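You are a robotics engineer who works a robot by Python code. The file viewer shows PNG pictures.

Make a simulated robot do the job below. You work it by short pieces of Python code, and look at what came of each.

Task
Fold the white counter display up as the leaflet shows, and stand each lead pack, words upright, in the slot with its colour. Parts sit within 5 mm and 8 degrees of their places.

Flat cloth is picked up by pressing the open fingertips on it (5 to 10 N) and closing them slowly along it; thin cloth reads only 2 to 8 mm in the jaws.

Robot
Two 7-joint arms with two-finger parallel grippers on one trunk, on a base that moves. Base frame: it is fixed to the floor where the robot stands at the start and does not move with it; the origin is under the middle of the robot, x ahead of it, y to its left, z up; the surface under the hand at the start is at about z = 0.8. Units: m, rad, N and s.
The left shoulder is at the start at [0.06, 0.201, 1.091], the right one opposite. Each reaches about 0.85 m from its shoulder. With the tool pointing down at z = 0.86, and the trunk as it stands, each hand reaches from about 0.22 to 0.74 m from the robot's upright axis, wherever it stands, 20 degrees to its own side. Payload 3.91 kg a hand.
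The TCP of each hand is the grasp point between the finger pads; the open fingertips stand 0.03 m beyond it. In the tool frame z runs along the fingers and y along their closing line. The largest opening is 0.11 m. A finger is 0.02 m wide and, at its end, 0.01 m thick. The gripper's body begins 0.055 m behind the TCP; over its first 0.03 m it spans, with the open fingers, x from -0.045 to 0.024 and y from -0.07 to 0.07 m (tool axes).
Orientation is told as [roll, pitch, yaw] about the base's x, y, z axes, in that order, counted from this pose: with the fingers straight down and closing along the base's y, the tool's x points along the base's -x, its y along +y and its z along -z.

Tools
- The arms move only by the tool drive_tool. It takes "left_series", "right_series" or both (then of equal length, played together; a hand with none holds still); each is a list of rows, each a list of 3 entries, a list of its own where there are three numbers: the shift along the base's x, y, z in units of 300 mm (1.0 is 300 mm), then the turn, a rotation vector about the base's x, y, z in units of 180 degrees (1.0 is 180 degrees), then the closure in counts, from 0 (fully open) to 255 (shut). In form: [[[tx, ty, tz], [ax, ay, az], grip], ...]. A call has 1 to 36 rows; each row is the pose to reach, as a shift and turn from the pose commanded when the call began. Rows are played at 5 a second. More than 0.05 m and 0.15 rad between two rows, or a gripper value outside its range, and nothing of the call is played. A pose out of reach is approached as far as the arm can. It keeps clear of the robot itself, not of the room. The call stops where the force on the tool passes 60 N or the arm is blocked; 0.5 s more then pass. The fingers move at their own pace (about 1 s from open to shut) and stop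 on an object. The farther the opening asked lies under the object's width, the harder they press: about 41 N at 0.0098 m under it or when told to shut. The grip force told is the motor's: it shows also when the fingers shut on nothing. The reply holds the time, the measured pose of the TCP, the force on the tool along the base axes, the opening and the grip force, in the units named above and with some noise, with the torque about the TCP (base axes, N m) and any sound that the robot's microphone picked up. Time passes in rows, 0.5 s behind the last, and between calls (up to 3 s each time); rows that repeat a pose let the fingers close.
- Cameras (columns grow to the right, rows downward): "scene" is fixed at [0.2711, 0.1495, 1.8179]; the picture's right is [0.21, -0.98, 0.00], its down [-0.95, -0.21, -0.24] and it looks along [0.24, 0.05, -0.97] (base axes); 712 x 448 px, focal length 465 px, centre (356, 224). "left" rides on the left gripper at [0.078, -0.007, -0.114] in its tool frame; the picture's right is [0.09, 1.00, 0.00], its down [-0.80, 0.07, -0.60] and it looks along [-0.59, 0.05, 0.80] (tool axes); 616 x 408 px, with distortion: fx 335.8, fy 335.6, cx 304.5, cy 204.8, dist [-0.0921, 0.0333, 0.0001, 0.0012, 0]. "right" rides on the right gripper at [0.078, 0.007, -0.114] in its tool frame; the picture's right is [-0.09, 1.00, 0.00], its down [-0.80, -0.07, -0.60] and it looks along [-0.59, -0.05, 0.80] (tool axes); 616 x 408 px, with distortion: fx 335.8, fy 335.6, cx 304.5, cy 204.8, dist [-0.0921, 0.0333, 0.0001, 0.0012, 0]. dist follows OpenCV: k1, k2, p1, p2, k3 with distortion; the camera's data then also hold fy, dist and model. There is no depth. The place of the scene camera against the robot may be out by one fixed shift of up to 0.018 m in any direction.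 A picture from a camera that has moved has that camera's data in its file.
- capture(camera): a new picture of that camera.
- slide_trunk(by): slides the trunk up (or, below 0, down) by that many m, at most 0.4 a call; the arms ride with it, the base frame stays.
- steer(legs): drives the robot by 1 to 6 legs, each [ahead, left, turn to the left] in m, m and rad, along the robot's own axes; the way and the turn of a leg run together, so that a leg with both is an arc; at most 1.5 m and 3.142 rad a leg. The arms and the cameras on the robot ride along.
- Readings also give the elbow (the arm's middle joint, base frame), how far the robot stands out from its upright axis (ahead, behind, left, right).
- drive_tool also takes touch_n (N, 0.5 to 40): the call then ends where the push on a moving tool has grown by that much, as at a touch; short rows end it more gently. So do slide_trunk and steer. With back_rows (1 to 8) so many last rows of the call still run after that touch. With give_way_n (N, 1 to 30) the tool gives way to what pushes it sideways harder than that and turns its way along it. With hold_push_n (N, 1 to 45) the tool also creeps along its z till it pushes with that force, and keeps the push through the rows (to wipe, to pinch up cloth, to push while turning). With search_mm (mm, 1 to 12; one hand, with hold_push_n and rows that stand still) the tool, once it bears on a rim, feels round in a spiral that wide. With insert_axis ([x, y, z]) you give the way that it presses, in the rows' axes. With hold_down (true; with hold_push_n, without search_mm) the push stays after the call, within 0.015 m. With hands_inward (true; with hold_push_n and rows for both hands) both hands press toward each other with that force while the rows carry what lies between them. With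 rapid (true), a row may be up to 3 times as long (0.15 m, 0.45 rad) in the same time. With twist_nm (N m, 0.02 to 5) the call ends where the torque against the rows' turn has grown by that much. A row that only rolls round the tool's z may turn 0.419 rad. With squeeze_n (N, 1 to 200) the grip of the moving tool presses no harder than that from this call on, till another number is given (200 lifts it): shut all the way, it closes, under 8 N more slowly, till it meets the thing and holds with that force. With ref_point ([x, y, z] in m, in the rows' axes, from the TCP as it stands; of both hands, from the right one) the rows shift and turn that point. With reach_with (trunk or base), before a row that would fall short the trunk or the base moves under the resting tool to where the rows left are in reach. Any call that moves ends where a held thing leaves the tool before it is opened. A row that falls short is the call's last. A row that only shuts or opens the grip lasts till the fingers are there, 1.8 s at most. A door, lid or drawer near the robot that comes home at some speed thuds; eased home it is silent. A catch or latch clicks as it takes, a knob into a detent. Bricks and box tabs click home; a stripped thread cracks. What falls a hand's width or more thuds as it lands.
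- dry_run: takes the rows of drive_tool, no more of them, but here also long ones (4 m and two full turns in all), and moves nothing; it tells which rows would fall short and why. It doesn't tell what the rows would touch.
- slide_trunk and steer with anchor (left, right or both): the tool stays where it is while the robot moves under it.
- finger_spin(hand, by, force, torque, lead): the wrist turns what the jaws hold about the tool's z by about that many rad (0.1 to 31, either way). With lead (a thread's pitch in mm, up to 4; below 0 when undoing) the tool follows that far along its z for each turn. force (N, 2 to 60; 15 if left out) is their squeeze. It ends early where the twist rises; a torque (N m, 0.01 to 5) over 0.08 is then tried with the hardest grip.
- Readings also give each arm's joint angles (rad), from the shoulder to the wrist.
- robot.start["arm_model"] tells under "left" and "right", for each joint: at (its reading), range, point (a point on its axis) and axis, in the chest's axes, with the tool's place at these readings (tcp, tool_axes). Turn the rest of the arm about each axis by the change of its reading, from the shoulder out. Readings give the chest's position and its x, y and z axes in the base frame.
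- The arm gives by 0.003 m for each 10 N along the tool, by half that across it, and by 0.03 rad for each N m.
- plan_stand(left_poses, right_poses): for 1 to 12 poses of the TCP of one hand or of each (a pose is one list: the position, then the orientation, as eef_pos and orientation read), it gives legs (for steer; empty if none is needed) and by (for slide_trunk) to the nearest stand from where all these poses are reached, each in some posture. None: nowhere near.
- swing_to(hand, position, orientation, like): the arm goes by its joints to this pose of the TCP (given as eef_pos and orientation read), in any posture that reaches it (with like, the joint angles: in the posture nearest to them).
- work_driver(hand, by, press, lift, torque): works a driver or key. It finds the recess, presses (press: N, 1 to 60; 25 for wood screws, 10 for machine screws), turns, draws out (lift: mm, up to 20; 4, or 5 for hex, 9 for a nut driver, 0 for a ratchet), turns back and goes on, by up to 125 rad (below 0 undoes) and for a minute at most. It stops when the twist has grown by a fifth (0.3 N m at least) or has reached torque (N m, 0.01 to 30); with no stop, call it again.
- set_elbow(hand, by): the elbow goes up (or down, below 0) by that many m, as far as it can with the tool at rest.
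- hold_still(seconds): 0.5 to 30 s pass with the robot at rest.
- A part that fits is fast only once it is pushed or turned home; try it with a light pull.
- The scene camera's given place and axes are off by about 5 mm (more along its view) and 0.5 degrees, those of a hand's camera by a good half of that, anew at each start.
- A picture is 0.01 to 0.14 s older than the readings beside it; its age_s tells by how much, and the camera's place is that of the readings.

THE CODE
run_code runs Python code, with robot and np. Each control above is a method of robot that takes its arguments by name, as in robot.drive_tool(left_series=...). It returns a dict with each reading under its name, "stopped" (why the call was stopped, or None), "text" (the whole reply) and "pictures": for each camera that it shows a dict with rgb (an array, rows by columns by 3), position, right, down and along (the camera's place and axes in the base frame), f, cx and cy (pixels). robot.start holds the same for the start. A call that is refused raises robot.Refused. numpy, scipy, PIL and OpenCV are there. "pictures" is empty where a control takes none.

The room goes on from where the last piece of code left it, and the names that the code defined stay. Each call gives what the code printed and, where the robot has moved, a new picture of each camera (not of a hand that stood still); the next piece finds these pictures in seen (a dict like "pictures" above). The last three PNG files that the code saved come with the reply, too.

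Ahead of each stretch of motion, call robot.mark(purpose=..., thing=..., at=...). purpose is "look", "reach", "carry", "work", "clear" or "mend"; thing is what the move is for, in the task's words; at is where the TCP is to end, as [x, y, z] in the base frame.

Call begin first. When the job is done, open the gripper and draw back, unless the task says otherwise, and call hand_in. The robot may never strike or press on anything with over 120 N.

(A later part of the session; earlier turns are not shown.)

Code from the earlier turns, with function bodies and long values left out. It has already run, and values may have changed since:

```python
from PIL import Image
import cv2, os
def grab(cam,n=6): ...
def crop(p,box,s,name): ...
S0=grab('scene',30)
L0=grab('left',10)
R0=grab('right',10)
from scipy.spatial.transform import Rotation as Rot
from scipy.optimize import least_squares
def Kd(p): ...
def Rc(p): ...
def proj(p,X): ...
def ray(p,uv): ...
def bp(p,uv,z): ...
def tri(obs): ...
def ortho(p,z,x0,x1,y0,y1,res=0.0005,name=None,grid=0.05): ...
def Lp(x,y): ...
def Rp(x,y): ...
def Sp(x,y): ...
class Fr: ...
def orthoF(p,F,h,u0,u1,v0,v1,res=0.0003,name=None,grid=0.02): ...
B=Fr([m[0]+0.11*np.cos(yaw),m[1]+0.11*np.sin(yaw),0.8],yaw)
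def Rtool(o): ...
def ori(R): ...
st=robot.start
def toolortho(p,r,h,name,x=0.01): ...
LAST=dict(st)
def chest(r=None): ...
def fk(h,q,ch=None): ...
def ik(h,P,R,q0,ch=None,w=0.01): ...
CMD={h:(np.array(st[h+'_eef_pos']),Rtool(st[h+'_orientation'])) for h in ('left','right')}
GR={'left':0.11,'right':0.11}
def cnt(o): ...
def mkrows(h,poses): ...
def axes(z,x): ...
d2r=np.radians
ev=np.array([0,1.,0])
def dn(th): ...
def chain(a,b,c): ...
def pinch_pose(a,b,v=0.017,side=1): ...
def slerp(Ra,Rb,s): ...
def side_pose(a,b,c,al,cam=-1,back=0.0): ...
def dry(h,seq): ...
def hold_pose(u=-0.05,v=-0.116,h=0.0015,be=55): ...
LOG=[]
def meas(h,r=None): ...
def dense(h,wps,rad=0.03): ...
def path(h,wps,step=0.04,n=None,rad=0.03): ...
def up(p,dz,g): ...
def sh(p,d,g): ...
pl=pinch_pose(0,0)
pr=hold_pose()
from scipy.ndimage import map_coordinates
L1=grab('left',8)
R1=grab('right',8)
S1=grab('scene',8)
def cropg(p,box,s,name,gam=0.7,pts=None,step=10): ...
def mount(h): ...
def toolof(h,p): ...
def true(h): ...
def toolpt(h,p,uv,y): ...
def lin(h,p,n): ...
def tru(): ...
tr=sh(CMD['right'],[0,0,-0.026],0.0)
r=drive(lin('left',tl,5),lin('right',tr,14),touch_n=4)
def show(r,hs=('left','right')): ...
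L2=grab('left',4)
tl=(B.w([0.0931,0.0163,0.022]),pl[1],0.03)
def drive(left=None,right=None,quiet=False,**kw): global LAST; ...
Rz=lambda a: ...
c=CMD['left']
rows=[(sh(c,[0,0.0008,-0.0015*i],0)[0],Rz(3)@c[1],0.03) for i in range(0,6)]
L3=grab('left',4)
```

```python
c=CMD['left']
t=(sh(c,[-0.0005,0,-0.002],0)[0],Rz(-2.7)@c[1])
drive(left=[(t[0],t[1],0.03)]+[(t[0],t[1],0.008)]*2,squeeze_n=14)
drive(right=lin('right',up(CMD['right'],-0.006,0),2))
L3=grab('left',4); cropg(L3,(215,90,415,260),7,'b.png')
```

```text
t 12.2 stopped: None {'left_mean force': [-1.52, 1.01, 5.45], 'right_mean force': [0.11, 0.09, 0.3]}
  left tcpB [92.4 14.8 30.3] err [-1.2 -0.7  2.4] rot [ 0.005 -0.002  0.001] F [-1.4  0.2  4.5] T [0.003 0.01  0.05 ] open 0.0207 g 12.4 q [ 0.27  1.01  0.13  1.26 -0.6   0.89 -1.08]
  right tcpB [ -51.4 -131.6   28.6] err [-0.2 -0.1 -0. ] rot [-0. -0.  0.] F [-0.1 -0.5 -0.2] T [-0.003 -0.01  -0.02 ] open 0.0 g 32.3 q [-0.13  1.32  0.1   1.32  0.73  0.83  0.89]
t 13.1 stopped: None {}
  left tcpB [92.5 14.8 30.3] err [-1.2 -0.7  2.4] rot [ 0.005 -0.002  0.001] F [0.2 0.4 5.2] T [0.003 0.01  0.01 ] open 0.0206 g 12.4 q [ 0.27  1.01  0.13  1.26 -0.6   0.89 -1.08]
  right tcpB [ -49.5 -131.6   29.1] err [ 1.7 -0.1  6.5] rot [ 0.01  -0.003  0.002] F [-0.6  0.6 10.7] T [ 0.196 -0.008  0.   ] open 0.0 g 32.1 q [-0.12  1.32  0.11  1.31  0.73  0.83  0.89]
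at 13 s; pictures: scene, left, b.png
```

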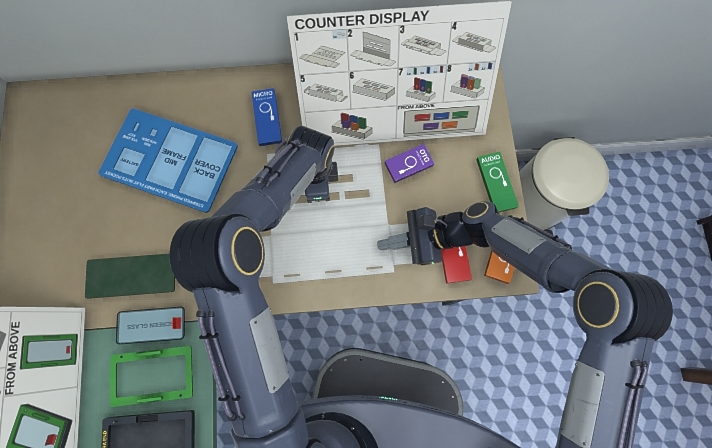

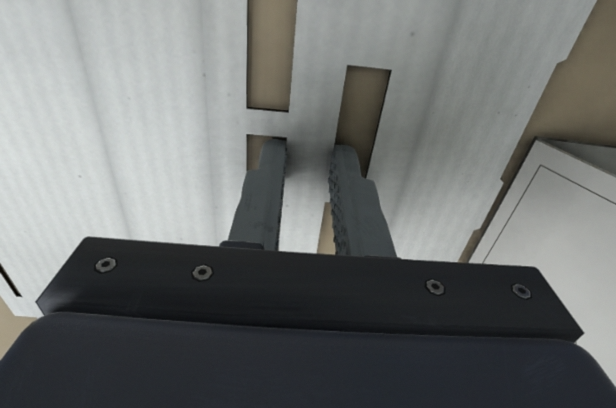

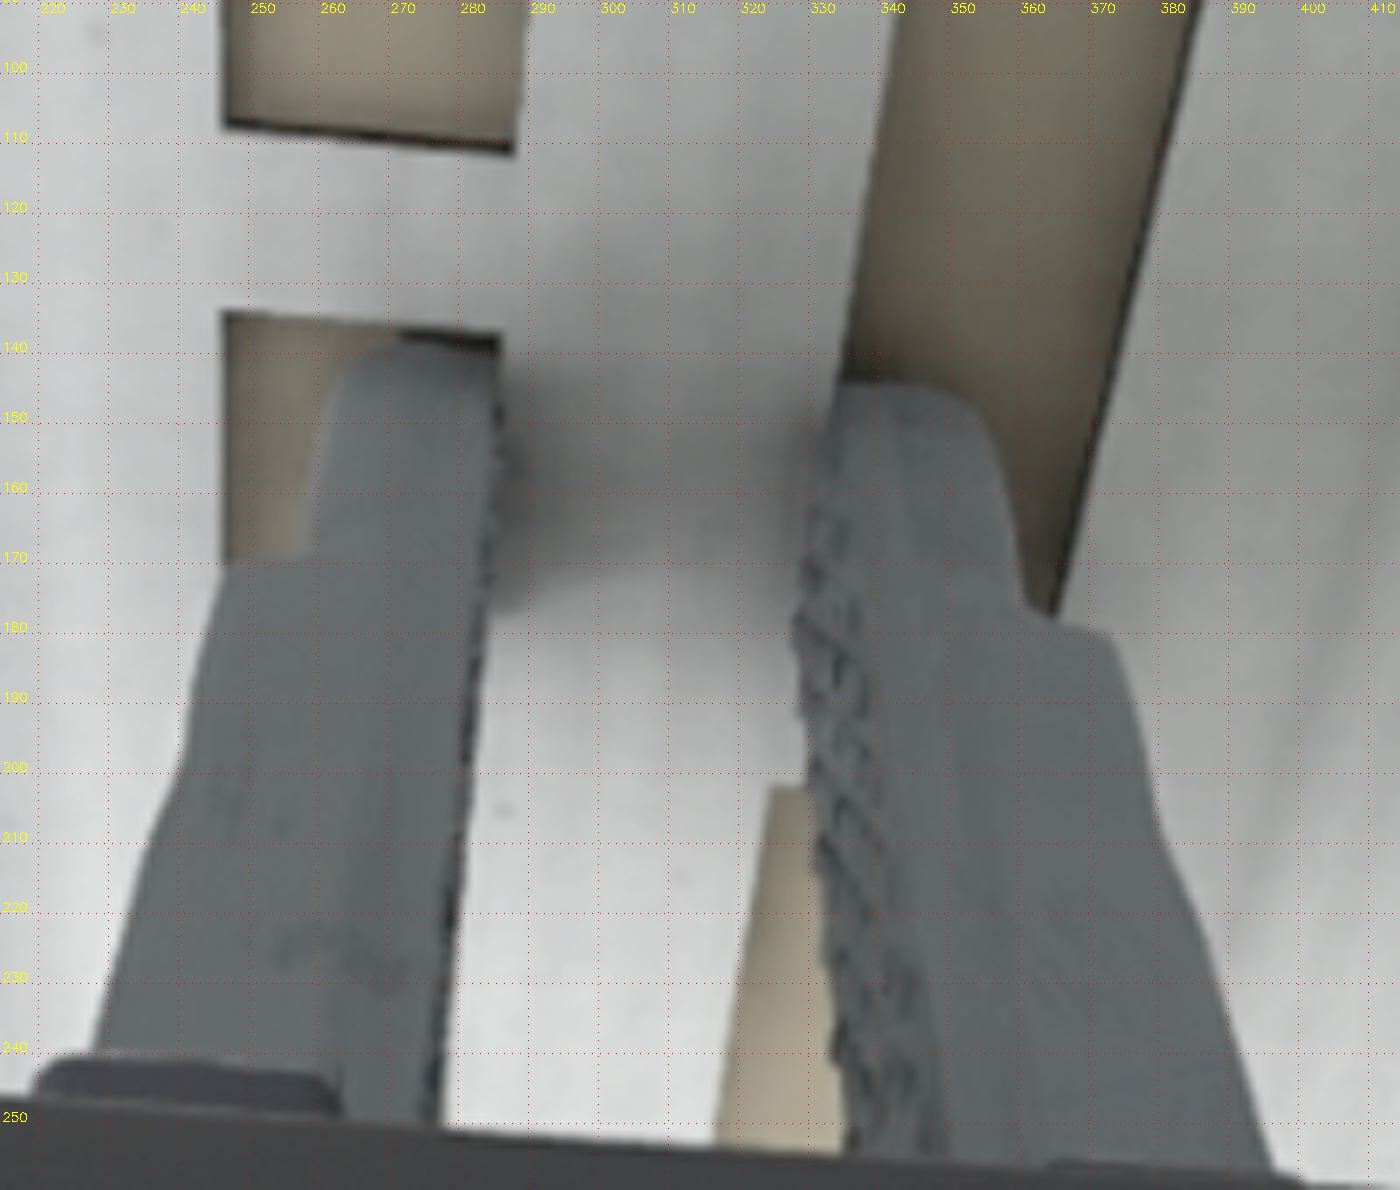

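```python
# blank model (flat coordinates, mm): panel -> list of edges
def rect(u0,u1,v0,v1): return [((u0,v0),(u0,v1)),((u0,v1),(u1,v1)),((u1,v1),(u1,v0)),((u1,v0),(u0,v0))]
# orientation: card lies to the left of the edge direction (u ahead, v left)
EDG={'floor':[((-110,133),(-110,-133)),((-94,133),(-110,133)),((-110,-133),(-94,-133))]+sum([rect(-98.6,-94,c-18,c+18) for c in (-90.7,0,90.7)],[]),
'back':[((0,-131),(47,-131)),((47,131),(0,131))],
'deck':[((49,-131),(142,-131)),((142,131),(49,131))]+sum([rect(64.6,83,c-28.3,c+28.3) for c in (-68.5,0,68.5)],[])+sum([rect(105.1,123.5,c-28.3,c+28.3) for c in (-34.25,34.25)],[]),
'front':[((144,-131),(191.5,-131)),((191.5,131),(144,131)),((191.5,-131),(191.5,-108)),((191.5,-73),(191.5,-18)),((191.5,18),(191.5,73)),((191.5,108),(191.5,131))]+[((194.3,c-15),(194.3,c+15)) for c in (-90.7,0,90.7)],
'endL':[((-94,179),(-94,135)),((-3.5,135),(-3.5,179))],'endR':[((-94,-135),(-94,-179)),((-3.5,-179),(-3.5,-135))],
'lipL':[((-11.5,200),(-86,200)),((-86,200),(-94,187)),((-3.5,187),(-11.5,200))],'lipR':[((-86,-200),(-11.5,-200)),((-94,-187),(-86,-200)),((-11.5,-200),(-3.5,-187))]}
HT=0.0018; TH=0.0025; HH=HT-TH/2
UA,UB,UC,VE,VL=-0.0015,0.0485,0.1433,0.1325,0.1795
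def rotv(X,u,a):
    o=np.array([u,0,HH]); return (X-o)@Rot.from_euler('y',-d2r(a)).as_matrix().T+o
def rotu(X,v,a):
    o=np.array([0,v,HH]); return (X-o)@Rot.from_euler('x',np.sign(v)*d2r(a)).as_matrix().T+o
def fold(pan,X,A):
    g=lambda k:A.get(k,0)
    if pan=='front': X=rotv(X,UC,g('c'))
    if pan in('front','deck'): X=rotv(X,UB,g('b'))
    if pan in('front','deck','back'): X=rotv(X,UA,g('a'))
    if pan[:3] in('lip','end'):
        s=1 if pan[-1]=='L' else -1
        if pan[:3]=='lip': X=rotu(X,s*VL,g('l'+pan[-1]))
        X=rotu(X,s*VE,g('e'+pan[-1]))
    return X
def overlay(p,F,A,name,box=None,s=2,h=HT,gam=0.8):
    H,W=p['rgb'].shape[:2]; box=box or (0,0,W,H)
    im=cv2.resize(p['rgb'][box[1]:box[3],box[0]:box[2]],None,fx=s,fy=s,interpolation=cv2.INTER_CUBIC)
    im=np.ascontiguousarray((255*(im/255.)**gam).astype(np.uint8))
    for pan,E in EDG.items():
        for a,b in E:
            n=max(2,int(np.hypot(a[0]-b[0],a[1]-b[1])/3))
            X=np.c_[np.linspace(a,b,n)/1000,np.full(n,h)]
            for x,y in proj(p,F.w(fold(pan,X,A))):
                if -50<x<W+50 and -50<y<H+50: cv2.circle(im,(int((x-box[0]+.5)*s),int((y-box[1]+.5)*s)),1,(255,0,0),-1)
    Image.fromarray(im).save(name)
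def fitflat(p,F,pans=None,dof=(0,1,2,3),iters=(6,3,2),A={},verbose=True):
    S=[]
    for pan,E in EDG.items():
        if pans and pan not in pans: continue
        for a,b in E:
            a=np.array(a)/1000;b=np.array(b)/1000; L=np.linalg.norm(b-a); t=(b-a)/L; nrm=np.array([-t[1],t[0]])
            for s in np.arange(0.002,L-0.0015,0.002):
                S.append(fold(pan,np.array([[*(a+t*s),HT],[*(a+t*(s+.001)),HT],[*(a+t*s+nrm*.001),HT]]),A))
    S=np.array(S); img=p['rgb'].astype(float); x=np.zeros(6)
    def W(X,x): return F.w(X@Rot.from_rotvec([x[4],x[5],x[3]]).as_matrix().T+x[:3])
    for w in iters:
        q=proj(p,W(S[:,0],x)); t=proj(p,W(S[:,1],x))-q; ins=proj(p,W(S[:,2],x))-q
        t/=np.linalg.norm(t,axis=1)[:,None]+1e-9; n=np.c_[-t[:,1],t[:,0]]; n*=np.sign((n*ins).sum(1))[:,None]
        ss=np.arange(-w-3,w+3.01,0.25); pts=q[:,None]+ss[None,:,None]*n[:,None]
        pb=map_coordinates(img[...,2],[pts[...,1],pts[...,0]],order=1,cval=np.nan); pr_=map_coordinates(img[...,0],[pts[...,1],pts[...,0]],order=1,cval=np.nan)
        ok=~np.isnan(pb).any(1); pb=np.nan_to_num(pb); g=pb[:,6:]-pb[:,:-6]; g[:,:7]=0; g[:,-7:]=0; k=g.argmax(1); I=np.arange(len(k))
        lo=pb[I,np.clip(k-6,0,None)]; hi=pb[I,np.clip(k+11,0,len(ss)-1)]; rl=pr_[I,np.clip(k-6,0,None)]
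        ok&=(hi-lo>25)&(hi>100)&(rl>=lo-1)
        wts=np.clip(g-0.4*g.max(1)[:,None],0,None)*(np.abs(np.arange(g.shape[1])[None]-k[:,None])<7)
        off=(wts*ss[3:-3]).sum(1)/(wts.sum(1)+1e-9); tgt=q+off[:,None]*n
        def f(y):
            xx=np.zeros(6); xx[list(dof)]=y
            return ((proj(p,W(S[ok,0],xx))-tgt[ok])*n[ok]).sum(1)
        s=least_squares(f,x[list(dof)],loss='soft_l1',f_scale=0.3,x_scale=0.001); x[list(dof)]=s.x
    if verbose: print('fit n',ok.sum(),'med res',np.median(np.abs(s.fun)).round(2),'shift mm',(x[:3]*1000).round(1),'yaw,roll,pitch deg',np.degrees(x[3:]).round(2))
    return x
R3=grab('right',4); S3=grab('scene',6)
def scn(p):
    q=dict(p); q['position']=p['position']-np.array([0.0025,0.010,0]); return q
for nm,p in (('L0',L0),('L1',L1),('L2',L2),('L3',L3),('R0',R0),('R1',R1),('R3',R3),('S0',scn(S0)),('S1',scn(S1)),('S3',scn(S3))):
    print(nm,end=' '); fitflat(p,B,dof=(0,1,2,3,4,5) if nm[0]!='S' else (0,1,2,3),iters=(9,5,2,2) if nm[0]!='S' else (2,1,1))
```

```text
L0 fit n 906 med res 0.13 shift mm [ 0.  -0.1  0.6] yaw,roll,pitch deg [ 0.04  0.24 -0.5 ]
L1 fit n 329 med res 0.15 shift mm [-0.   0.3  1. ] yaw,roll,pitch deg [-0.01 -0.07  0.23]
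L2 fit n 285 med res 0.16 shift mm [-0.2  0.3  1.7] yaw,roll,pitch deg [-0.12  0.04  0.12]
L3 fit n 227 med res 0.18 shift mm [-0.2 -1.4  2. ] yaw,roll,pitch deg [-0.17 -0.11  0.13]
R0 fit n 682 med res 0.17 shift mm [ 0.7  0.5 -1.5] yaw,roll,pitch deg [0.04 0.09 0.25]
R1 fit n 437 med res 0.11 shift mm [-2.4  0.4 -0.6] yaw,roll,pitch deg [0.15 0.19 0.48]
R3 fit n 385 med res 0.1 shift mm [-0.  -0.1  0.6] yaw,roll,pitch deg [0.27 0.29 0.33]
S0 fit n 945 med res 0.18 shift mm [-2.7 -0.6  9.5] yaw,roll,pitch deg [0.56 0.   0.  ]
S1 fit n 645 med res 0.14 shift mm [-3.2 -0.3 11.5] yaw,roll,pitch deg [0.61 0.   0.  ]
S3 fit n 587 med res 0.15 shift mm [-2.6 -1.1 10.9] yaw,roll,pitch deg [0.64 0.   0.  ]
at 13 s; pictures: none, as the robot has not moved
```

```python
xs_=fitflat(scn(S0),B,dof=(0,1,2,3),iters=(2,1,1))
def scn(p,x=xs_.copy(),F=Fr(B.o,B.yaw)):
    q=dict(p); pos=p['position']-np.array([0.0025,0.010,0]); Q=Rot.from_euler('z',-x[3]).as_matrix()
    q['position']=F.w(Q@(F.l(pos)-x[:3]))
    for k in ('right','down','along'): q[k]=Q@p[k]
    return q
TIP=0.030; HT=0.0025; HH=0.0013
G0=(B.l(CMD['left'][0])+np.array([0,0,0.0017]),B.R.T@CMD['left'][1])
def deckgrip(a,b,g=0.008,back=0):
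    X=fold('deck',(G0[0]+[0,0,back])[None],{'a':a,'b':b})[0]
    return (B.w(X),B.R@Rot.from_euler('y',-d2r(a+b)).as_matrix()@G0[1],g)
robot.mark(purpose='work',thing='counter display: fold the back wall up',at=list(map(float,deckgrip(60,8)[0])))
rows=[deckgrip(18*s,7*s) for s in (0.05,0.15,0.3,0.47,0.64,0.8,0.93,1)]
drive(left=rows)
L4=grab('left',2); R4=grab('right',2)
overlay(R4,B,{'a':18,'b':7},'a.png')
cropg(L4,(215,90,415,260),5,'b.png')
```

```text
fit n 945 med res 0.18 shift mm [-2.7 -0.6  9.5] yaw,roll,pitch deg [0.56 0.   0.  ]
t 15.0 stopped: None {}
  left tcpB [74.7 16.7 61.6] err [-0.2  1.1  0.2] rot [-0.003 -0.004 -0.002] F [ 0.7 -2.   0.1] T [0.015 0.016 0.1  ] open 0.0207 g 12.2 q [-0.05  0.82 -0.31  1.74 -0.94  0.19 -0.55]
  right tcpB [ -49.3 -131.6   29.1] err [ 1.9 -0.   6.5] rot [ 0.011 -0.002  0.002] F [-0.4 -1.1 11. ] T [ 0.24  -0.001  0.01 ] open 0.0 g 31.4 q [-0.12  1.32  0.11  1.31  0.73  0.83  0.89]
at 15 s; pictures: scene, left, a.png, b.png
```

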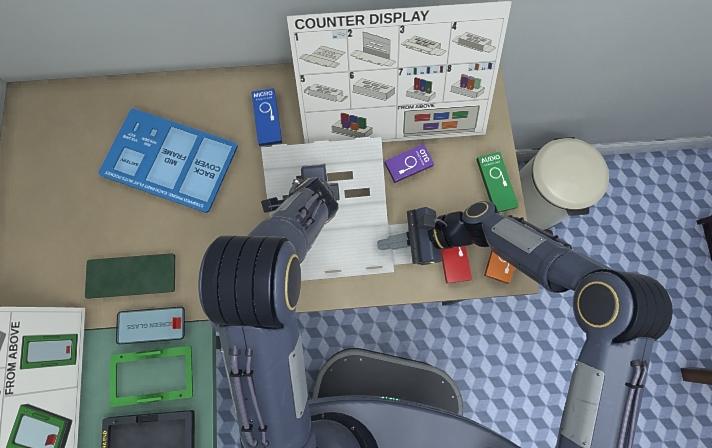

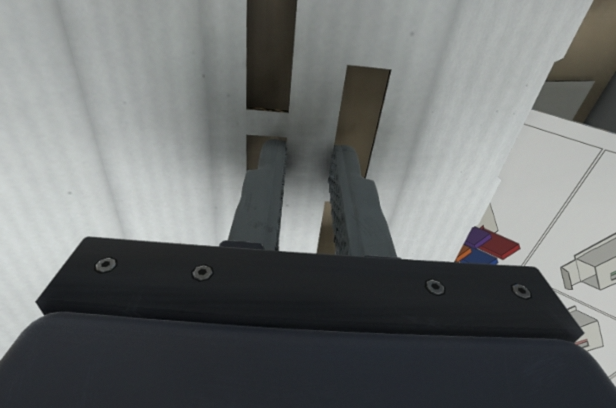

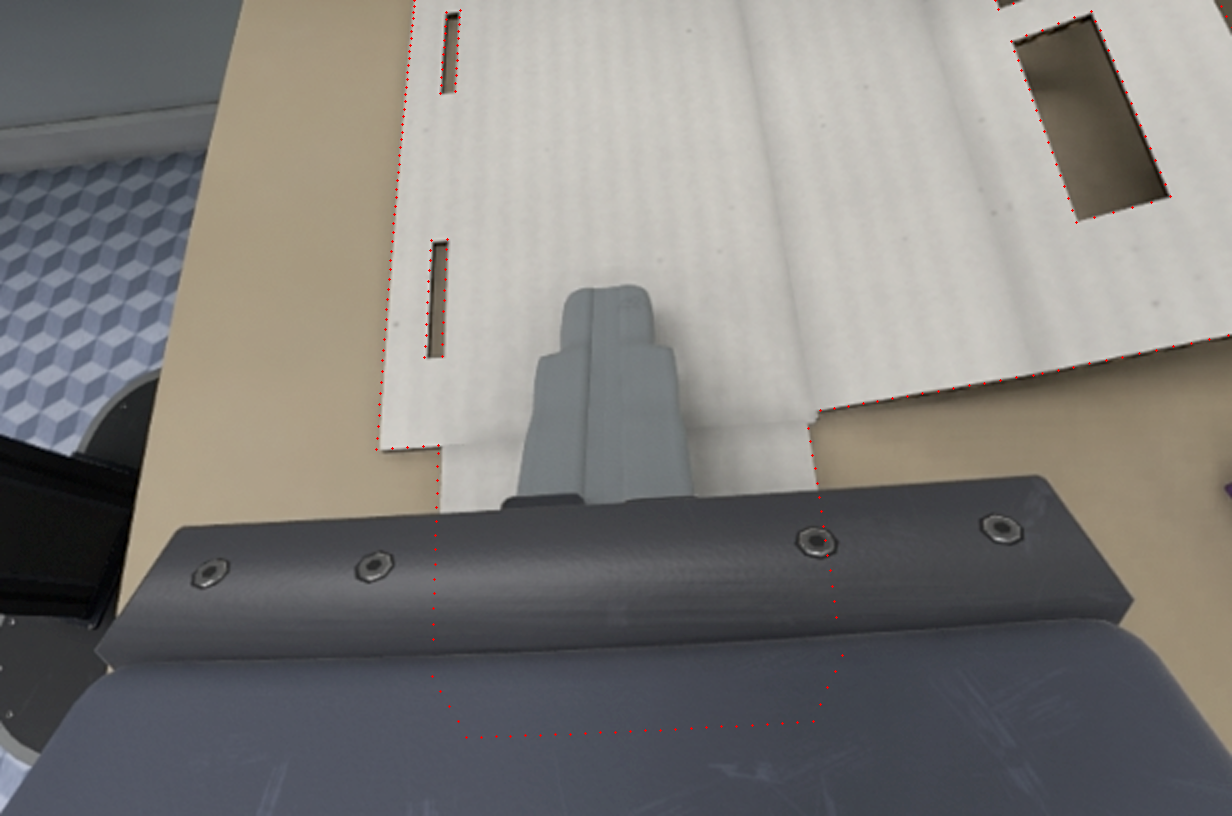

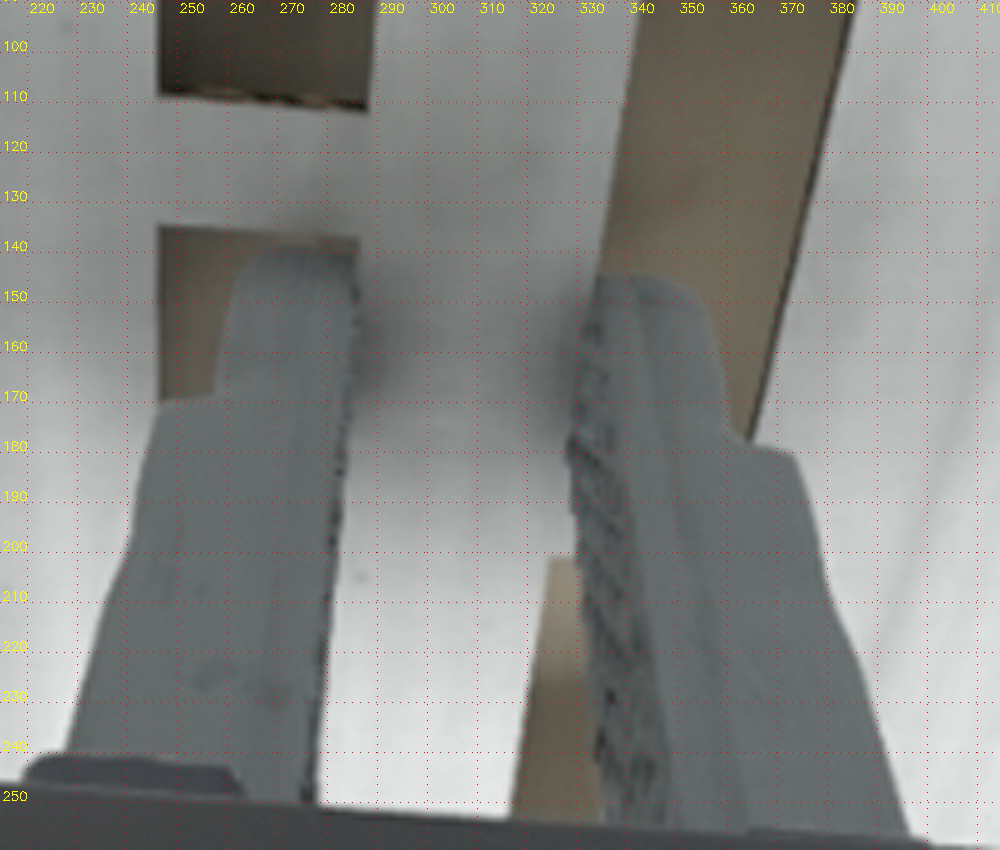

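```python
def side_pose(a,b,c,al,cam=-1,back=0.0,g=0.03,du=0,dz=0,ug=0.024,vin=0.012):
    d,n=dn(a+b+c); al=d2r(al)
    z=-ev*np.cos(al)+d*np.sin(al)
    gp=fold('front',np.array([[UC+ug,0.131-vin,HH]]),dict(a=a,b=b,c=c))[0]
    return B.w(gp-z*(TIP-0.011)+ev*back+[du,0,dz]),B.R@axes(z,cam*d),g
for ae in (55,65,75,85):
  for cam in (-1,1):
    al=20 if cam<0 else 33
    seq=[deckgrip(a,7) for a in np.arange(23,ae+1,5)]+[deckgrip(ae,7,back=0.03)]
    th=ae-10
    seq+=[side_pose(th,0,0,0,cam,0.05)]+[side_pose(*s,cam) for s in ((th,0,0,0),(100,10,10,0),(100,40,30,10),(95,60,60,al),(90,80,85,al),(90,85,100,al),(90,85,115,al))]
    print(ae,cam,len(seq),dry('left',seq)['text'][:170])
```

```text
55 -1 16 every row is in reach
55 1 16 left hand would fall short: row 9 (row 9: joint 6 at its end (1 is at the shoulder); short by 0.003 m and 0.035 rad; another posture of the arm reaches the last pose; wit
65 -1 18 every row is in reach
65 1 18 every row is in reach
75 -1 20 every row is in reach
75 1 20 every row is in reach
85 -1 22 every row is in reach
85 1 22 left hand would fall short: row 15, 16, 17 (row 15: joint 2, 6 at its end (1 is at the shoulder); short by 0.158 m and 1.536 rad; another posture of the arm reaches the l
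at 15 s; pictures: scene
```

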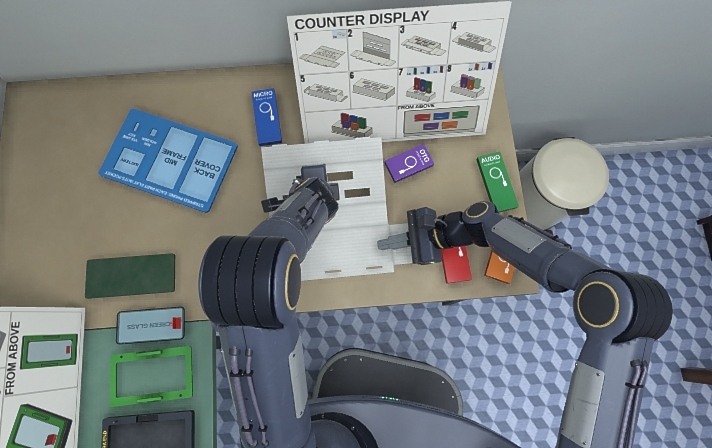

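```python
def ease(n):
    v=np.array([min(1,(i+1)/2.5,(n-i)/3.) for i in range(n)]); return np.cumsum(v/v.sum())
G0=(G0[0]+[0,-0.0004,0],G0[1])
robot.mark(purpose='work',thing='counter display: fold the back wall up',at=list(map(float,deckgrip(86,6)[0])))
rows=[deckgrip(18+68*s,7-s) for s in ease(20)]
drive(left=rows)
L4=grab('left',2); R4=grab('right',2)
overlay(R4,B,{'a':86,'b':6},'a.png')
overlay(L4,B,{'a':86,'b':6},'b.png')
```

```text
t 19.4 stopped: None {}
  left tcpB [-27.5  15.7  96.4] err [0.3 0.5 1.1] rot [ 0.005 -0.001  0.006] F [ 1.1 -0.9 -2.5] T [0.074 0.071 0.07 ] open 0.0206 g 11.7 q [-0.77  1.83 -0.87  2.23  0.85 -1.47 -0.7 ]
  right tcpB [ -49.5 -132.    29.2] err [ 1.7 -0.4  6.5] rot [ 0.011 -0.002  0.002] F [-0.4 -0.7  8.4] T [ 0.126  0.003 -0.02 ] open 0.0 g 31.5 q [-0.12  1.33  0.1   1.31  0.73  0.83  0.89]
at 19 s; pictures: scene, left, a.png, b.png
```

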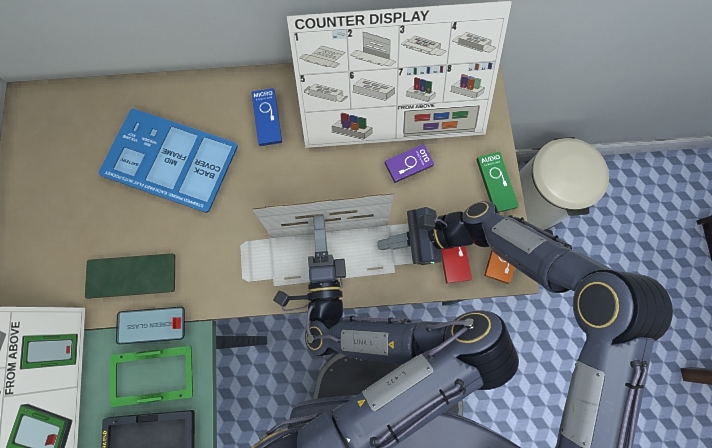

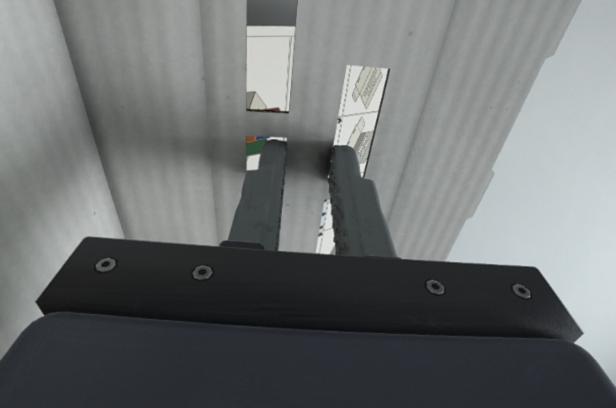

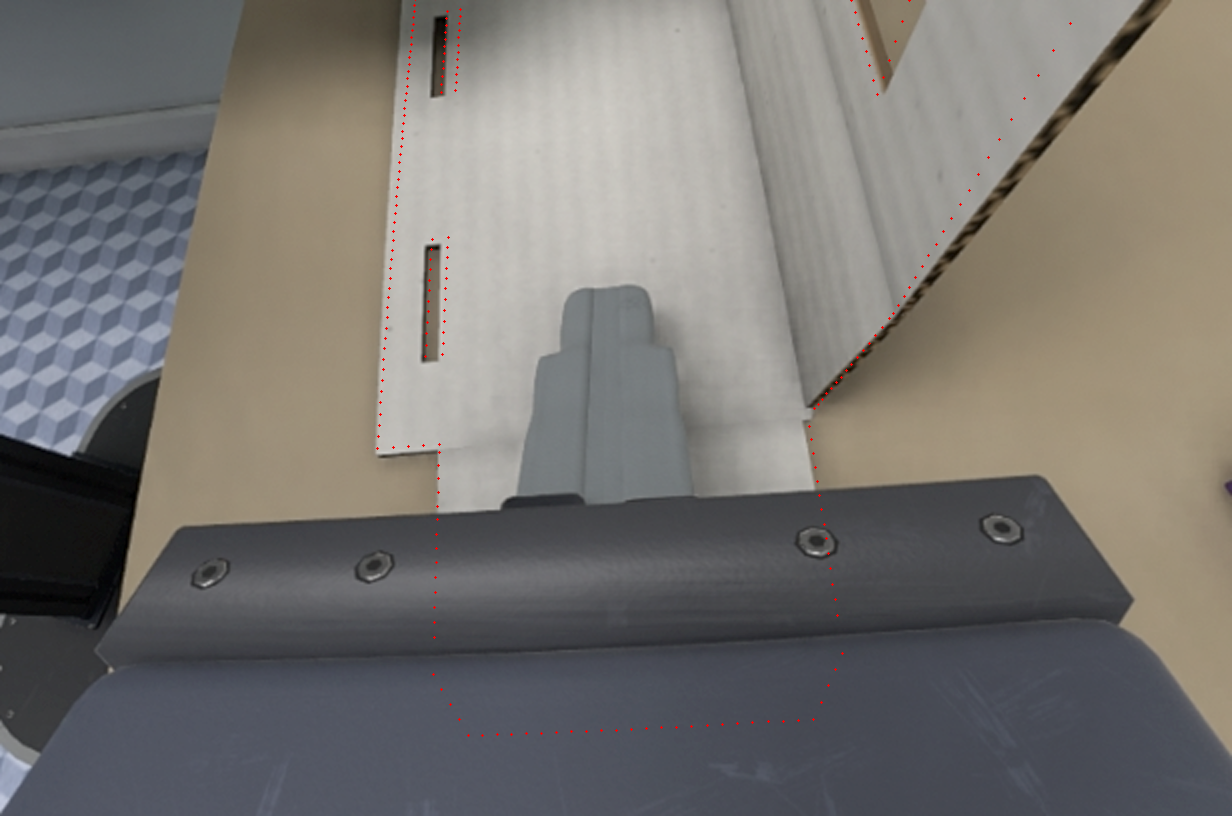

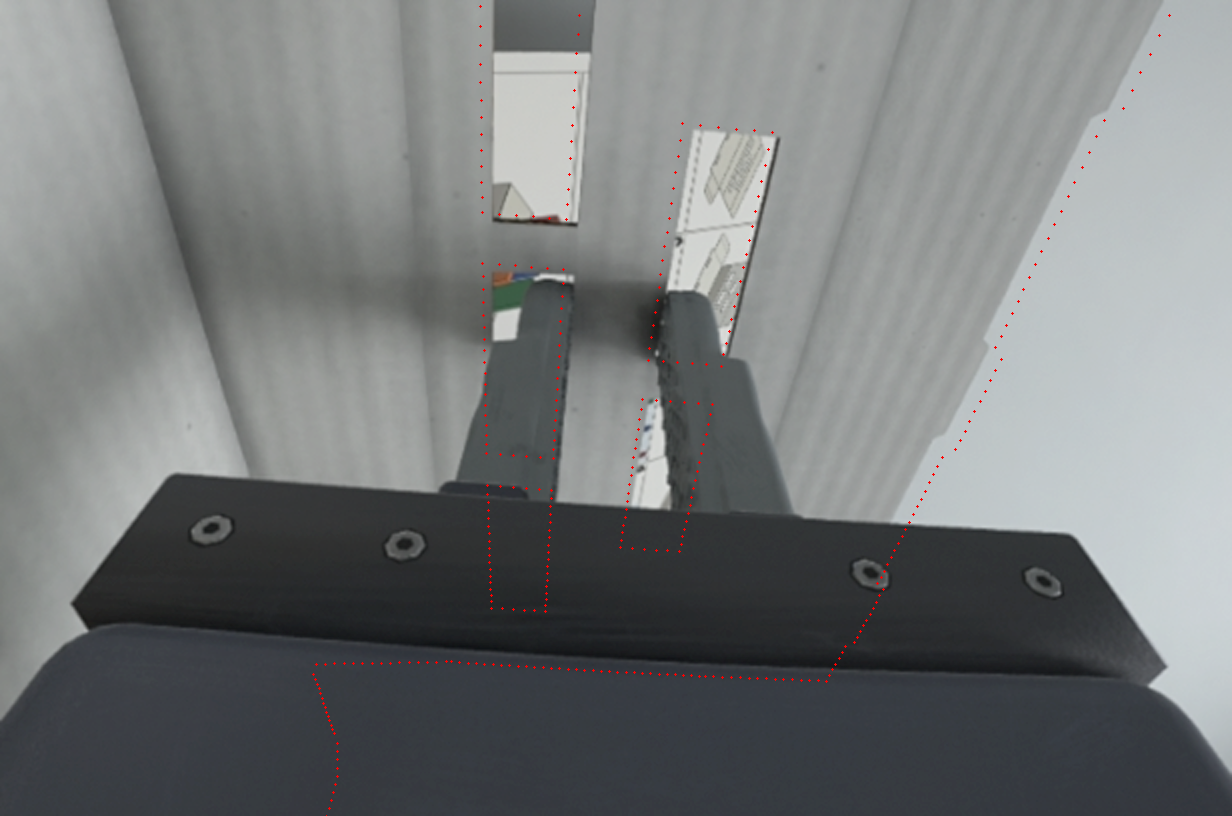

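```python
L4=grab('left',6); R4=grab('right',6); S4=scn(grab('scene',6))
for c in (5,0,-5,-10,-15,-20,-25):
    print(c,proj(L3,B.w(fold('front',np.array([[0.1915,0.0735,HT],[0.1943,0.0755,HT],[0.1943,0.015,HT]]),{'c':c})+[-0.0002,-0.0014,0.001])).round(0).ravel())
print(fitflat(R4,B,pans=['floor','endR'],dof=(0,1,2,3,4,5),iters=(9,5,2,2)))
print(fitflat(R3,B,pans=['floor','endR'],dof=(0,1,2,3,4,5),iters=(9,5,2,2)))
Image.fromarray(np.hstack([L3['rgb'],L4['rgb']])).resize((1848,612),Image.LANCZOS).save('a.png')
overlay(S4,B,{'a':86,'b':6},'b.png',box=(225,170,445,300),s=7)
crop(R4,(340,0,616,240),5,'c.png')
```

```text
5 [563.  65. 572.  61. 507. 187.]
0 [557.  62. 566.  58. 503. 182.]
-5 [551.  60. 559.  56. 499. 177.]
-10 [544.  57. 551.  53. 494. 173.]
-15 [537.  55. 544.  51. 489. 168.]
-20 [529.  53. 536.  48. 484. 164.]
-25 [522.  50. 527.  46. 478. 160.]
fit n 142 med res 0.07 shift mm [-4.3  1.2 -3.1] yaw,roll,pitch deg [1.48 0.06 1.05]
[-0.0043  0.0012 -0.0031  0.0259  0.0011  0.0183]
fit n 172 med res 0.08 shift mm [-0.8  0.4 -3.5] yaw,roll,pitch deg [0.37 0.04 1.23]
[-0.0008  0.0004 -0.0035  0.0065  0.0007  0.0215]
at 19 s; pictures: a.png, b.png, c.png
```

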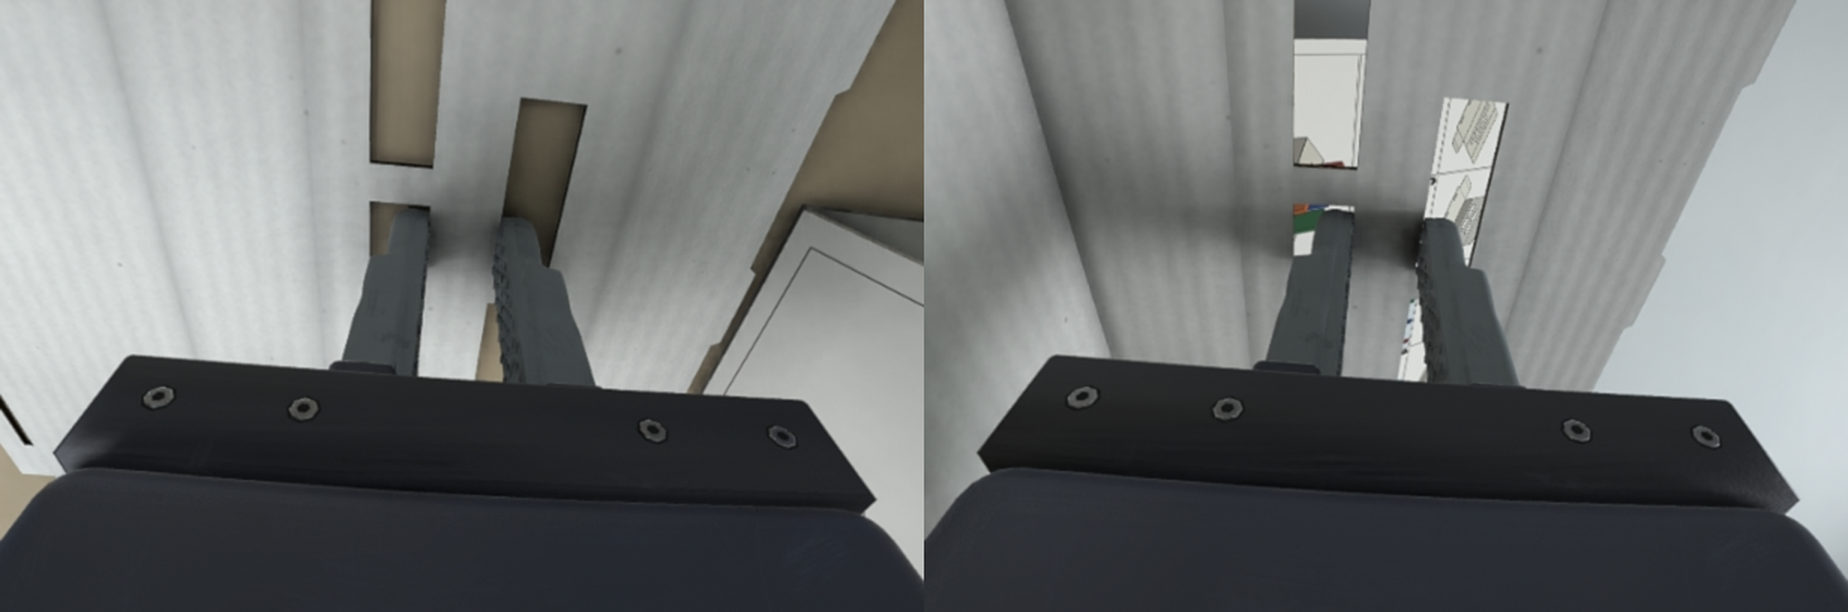

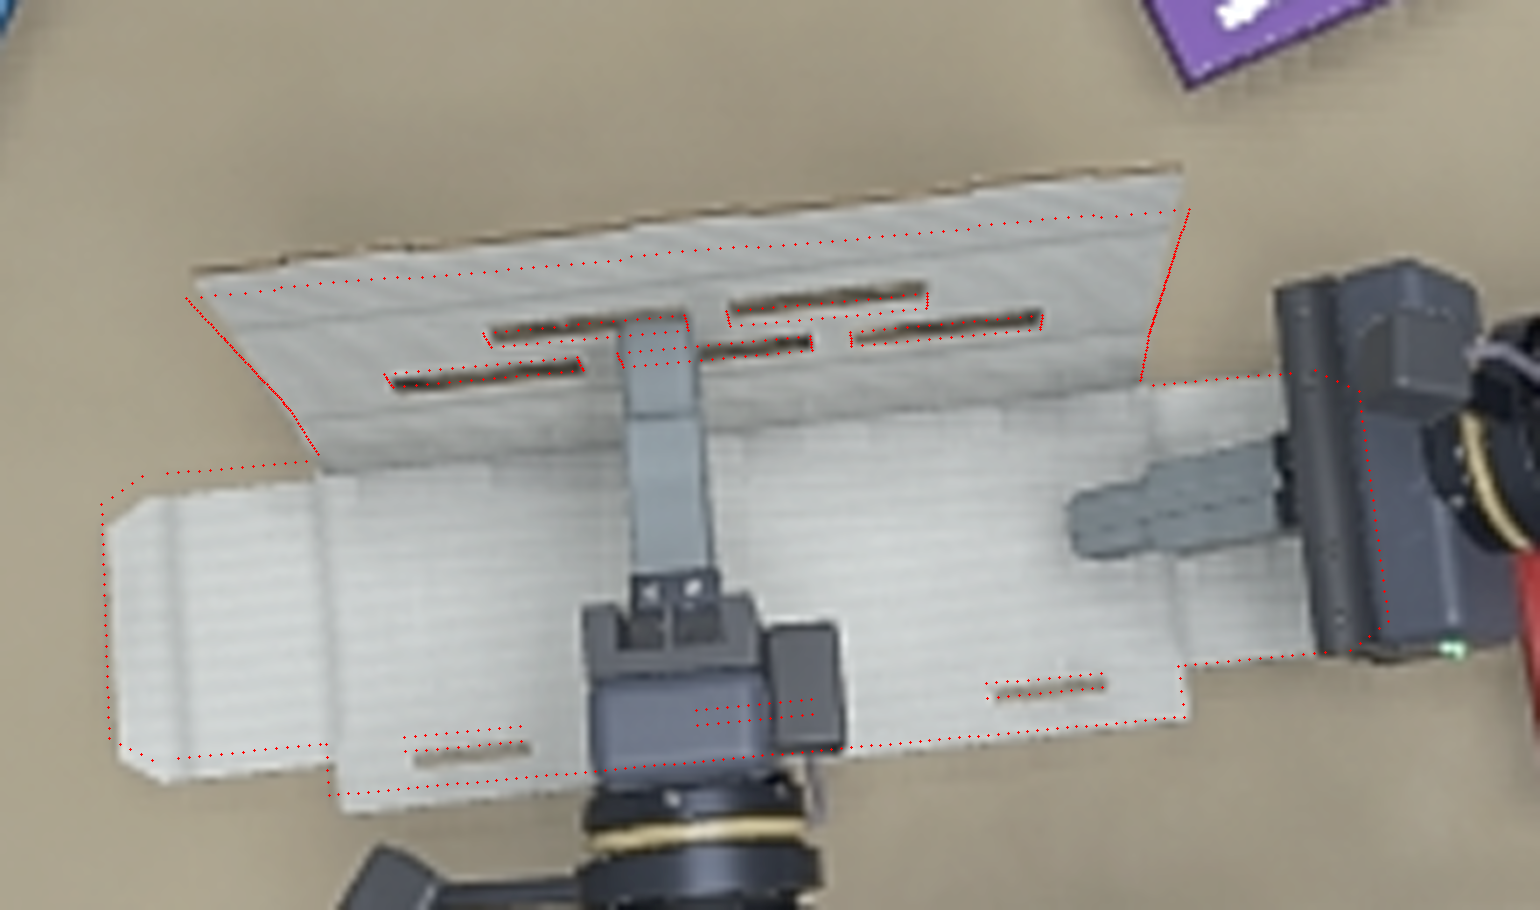

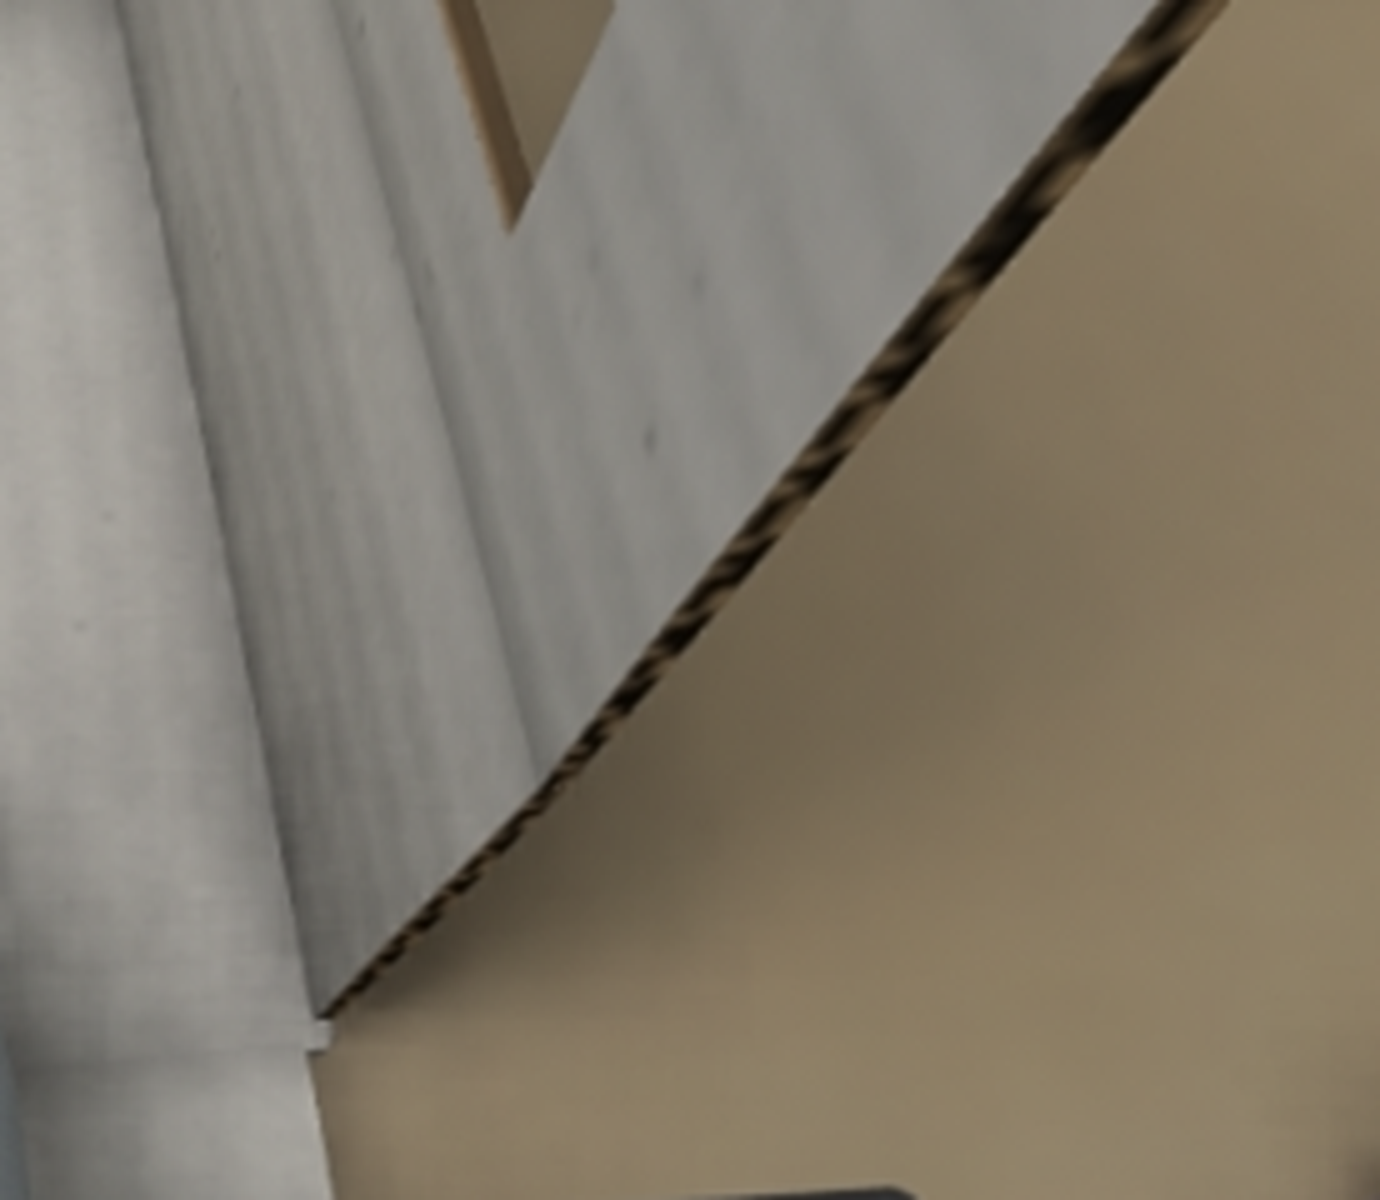

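```python
c=CMD['left']
tgt=sh(c,[-0.012,0.006,0.008],0.03)
robot.mark(purpose='clear',thing='counter display: deck',at=list(map(float,tgt[0])))
drive(left=[(c[0],c[1],0.03),sh(c,[-0.005,0,0],0.03),tgt])
L5=grab('left',4); R5=grab('right',4); S5=scn(grab('scene',6))
x=fitflat(S5,B,pans=['floor','endR','endL','lipL'],dof=(0,1,3),iters=(4,2,1,1))
x2=fitflat(R5,B,pans=['floor','endR'],dof=(0,1,2,3),iters=(9,5,2,2))
F5=Fr(B.w([x[0],x[1],0]),B.yaw+x[3])
overlay(S5,F5,{'a':75,'b':0},'a.png',box=(225,150,445,300),s=7)
overlay(L5,F5,{'a':75,'b':0},'b.png')
overlay(R5,F5,{'a':75,'b':0},'c.png')
```

```text
t 21.4 stopped: None {}
  left tcpB [-40.1  20.4 103.4] err [-0.2 -0.8  0.1] rot [-0.004 -0.001  0.005] F [-0.1 -0.6  0.1] T [-0.007  0.012 -0.02 ] open 0.0295 g 0.0 q [-0.77  1.82 -0.86  2.28  0.85 -1.49 -0.66]
  right tcpB [ -49.7 -131.8   29.1] err [ 1.5 -0.3  6.5] rot [ 0.011 -0.003  0.002] F [-0.8 -0.3 10.1] T [ 0.214  0.049 -0.01 ] open 0.0 g 32.2 q [-0.12  1.33  0.1   1.31  0.74  0.83  0.88]
fit n 283 med res 0.12 shift mm [-3.6 -1.1  0. ] yaw,roll,pitch deg [1.19 0.   0.  ]
fit n 157 med res 0.13 shift mm [-4.5  1.4 -2. ] yaw,roll,pitch deg [1.48 0.   0.  ]
at 21 s; pictures: scene, left, a.png, b.png, c.png
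```

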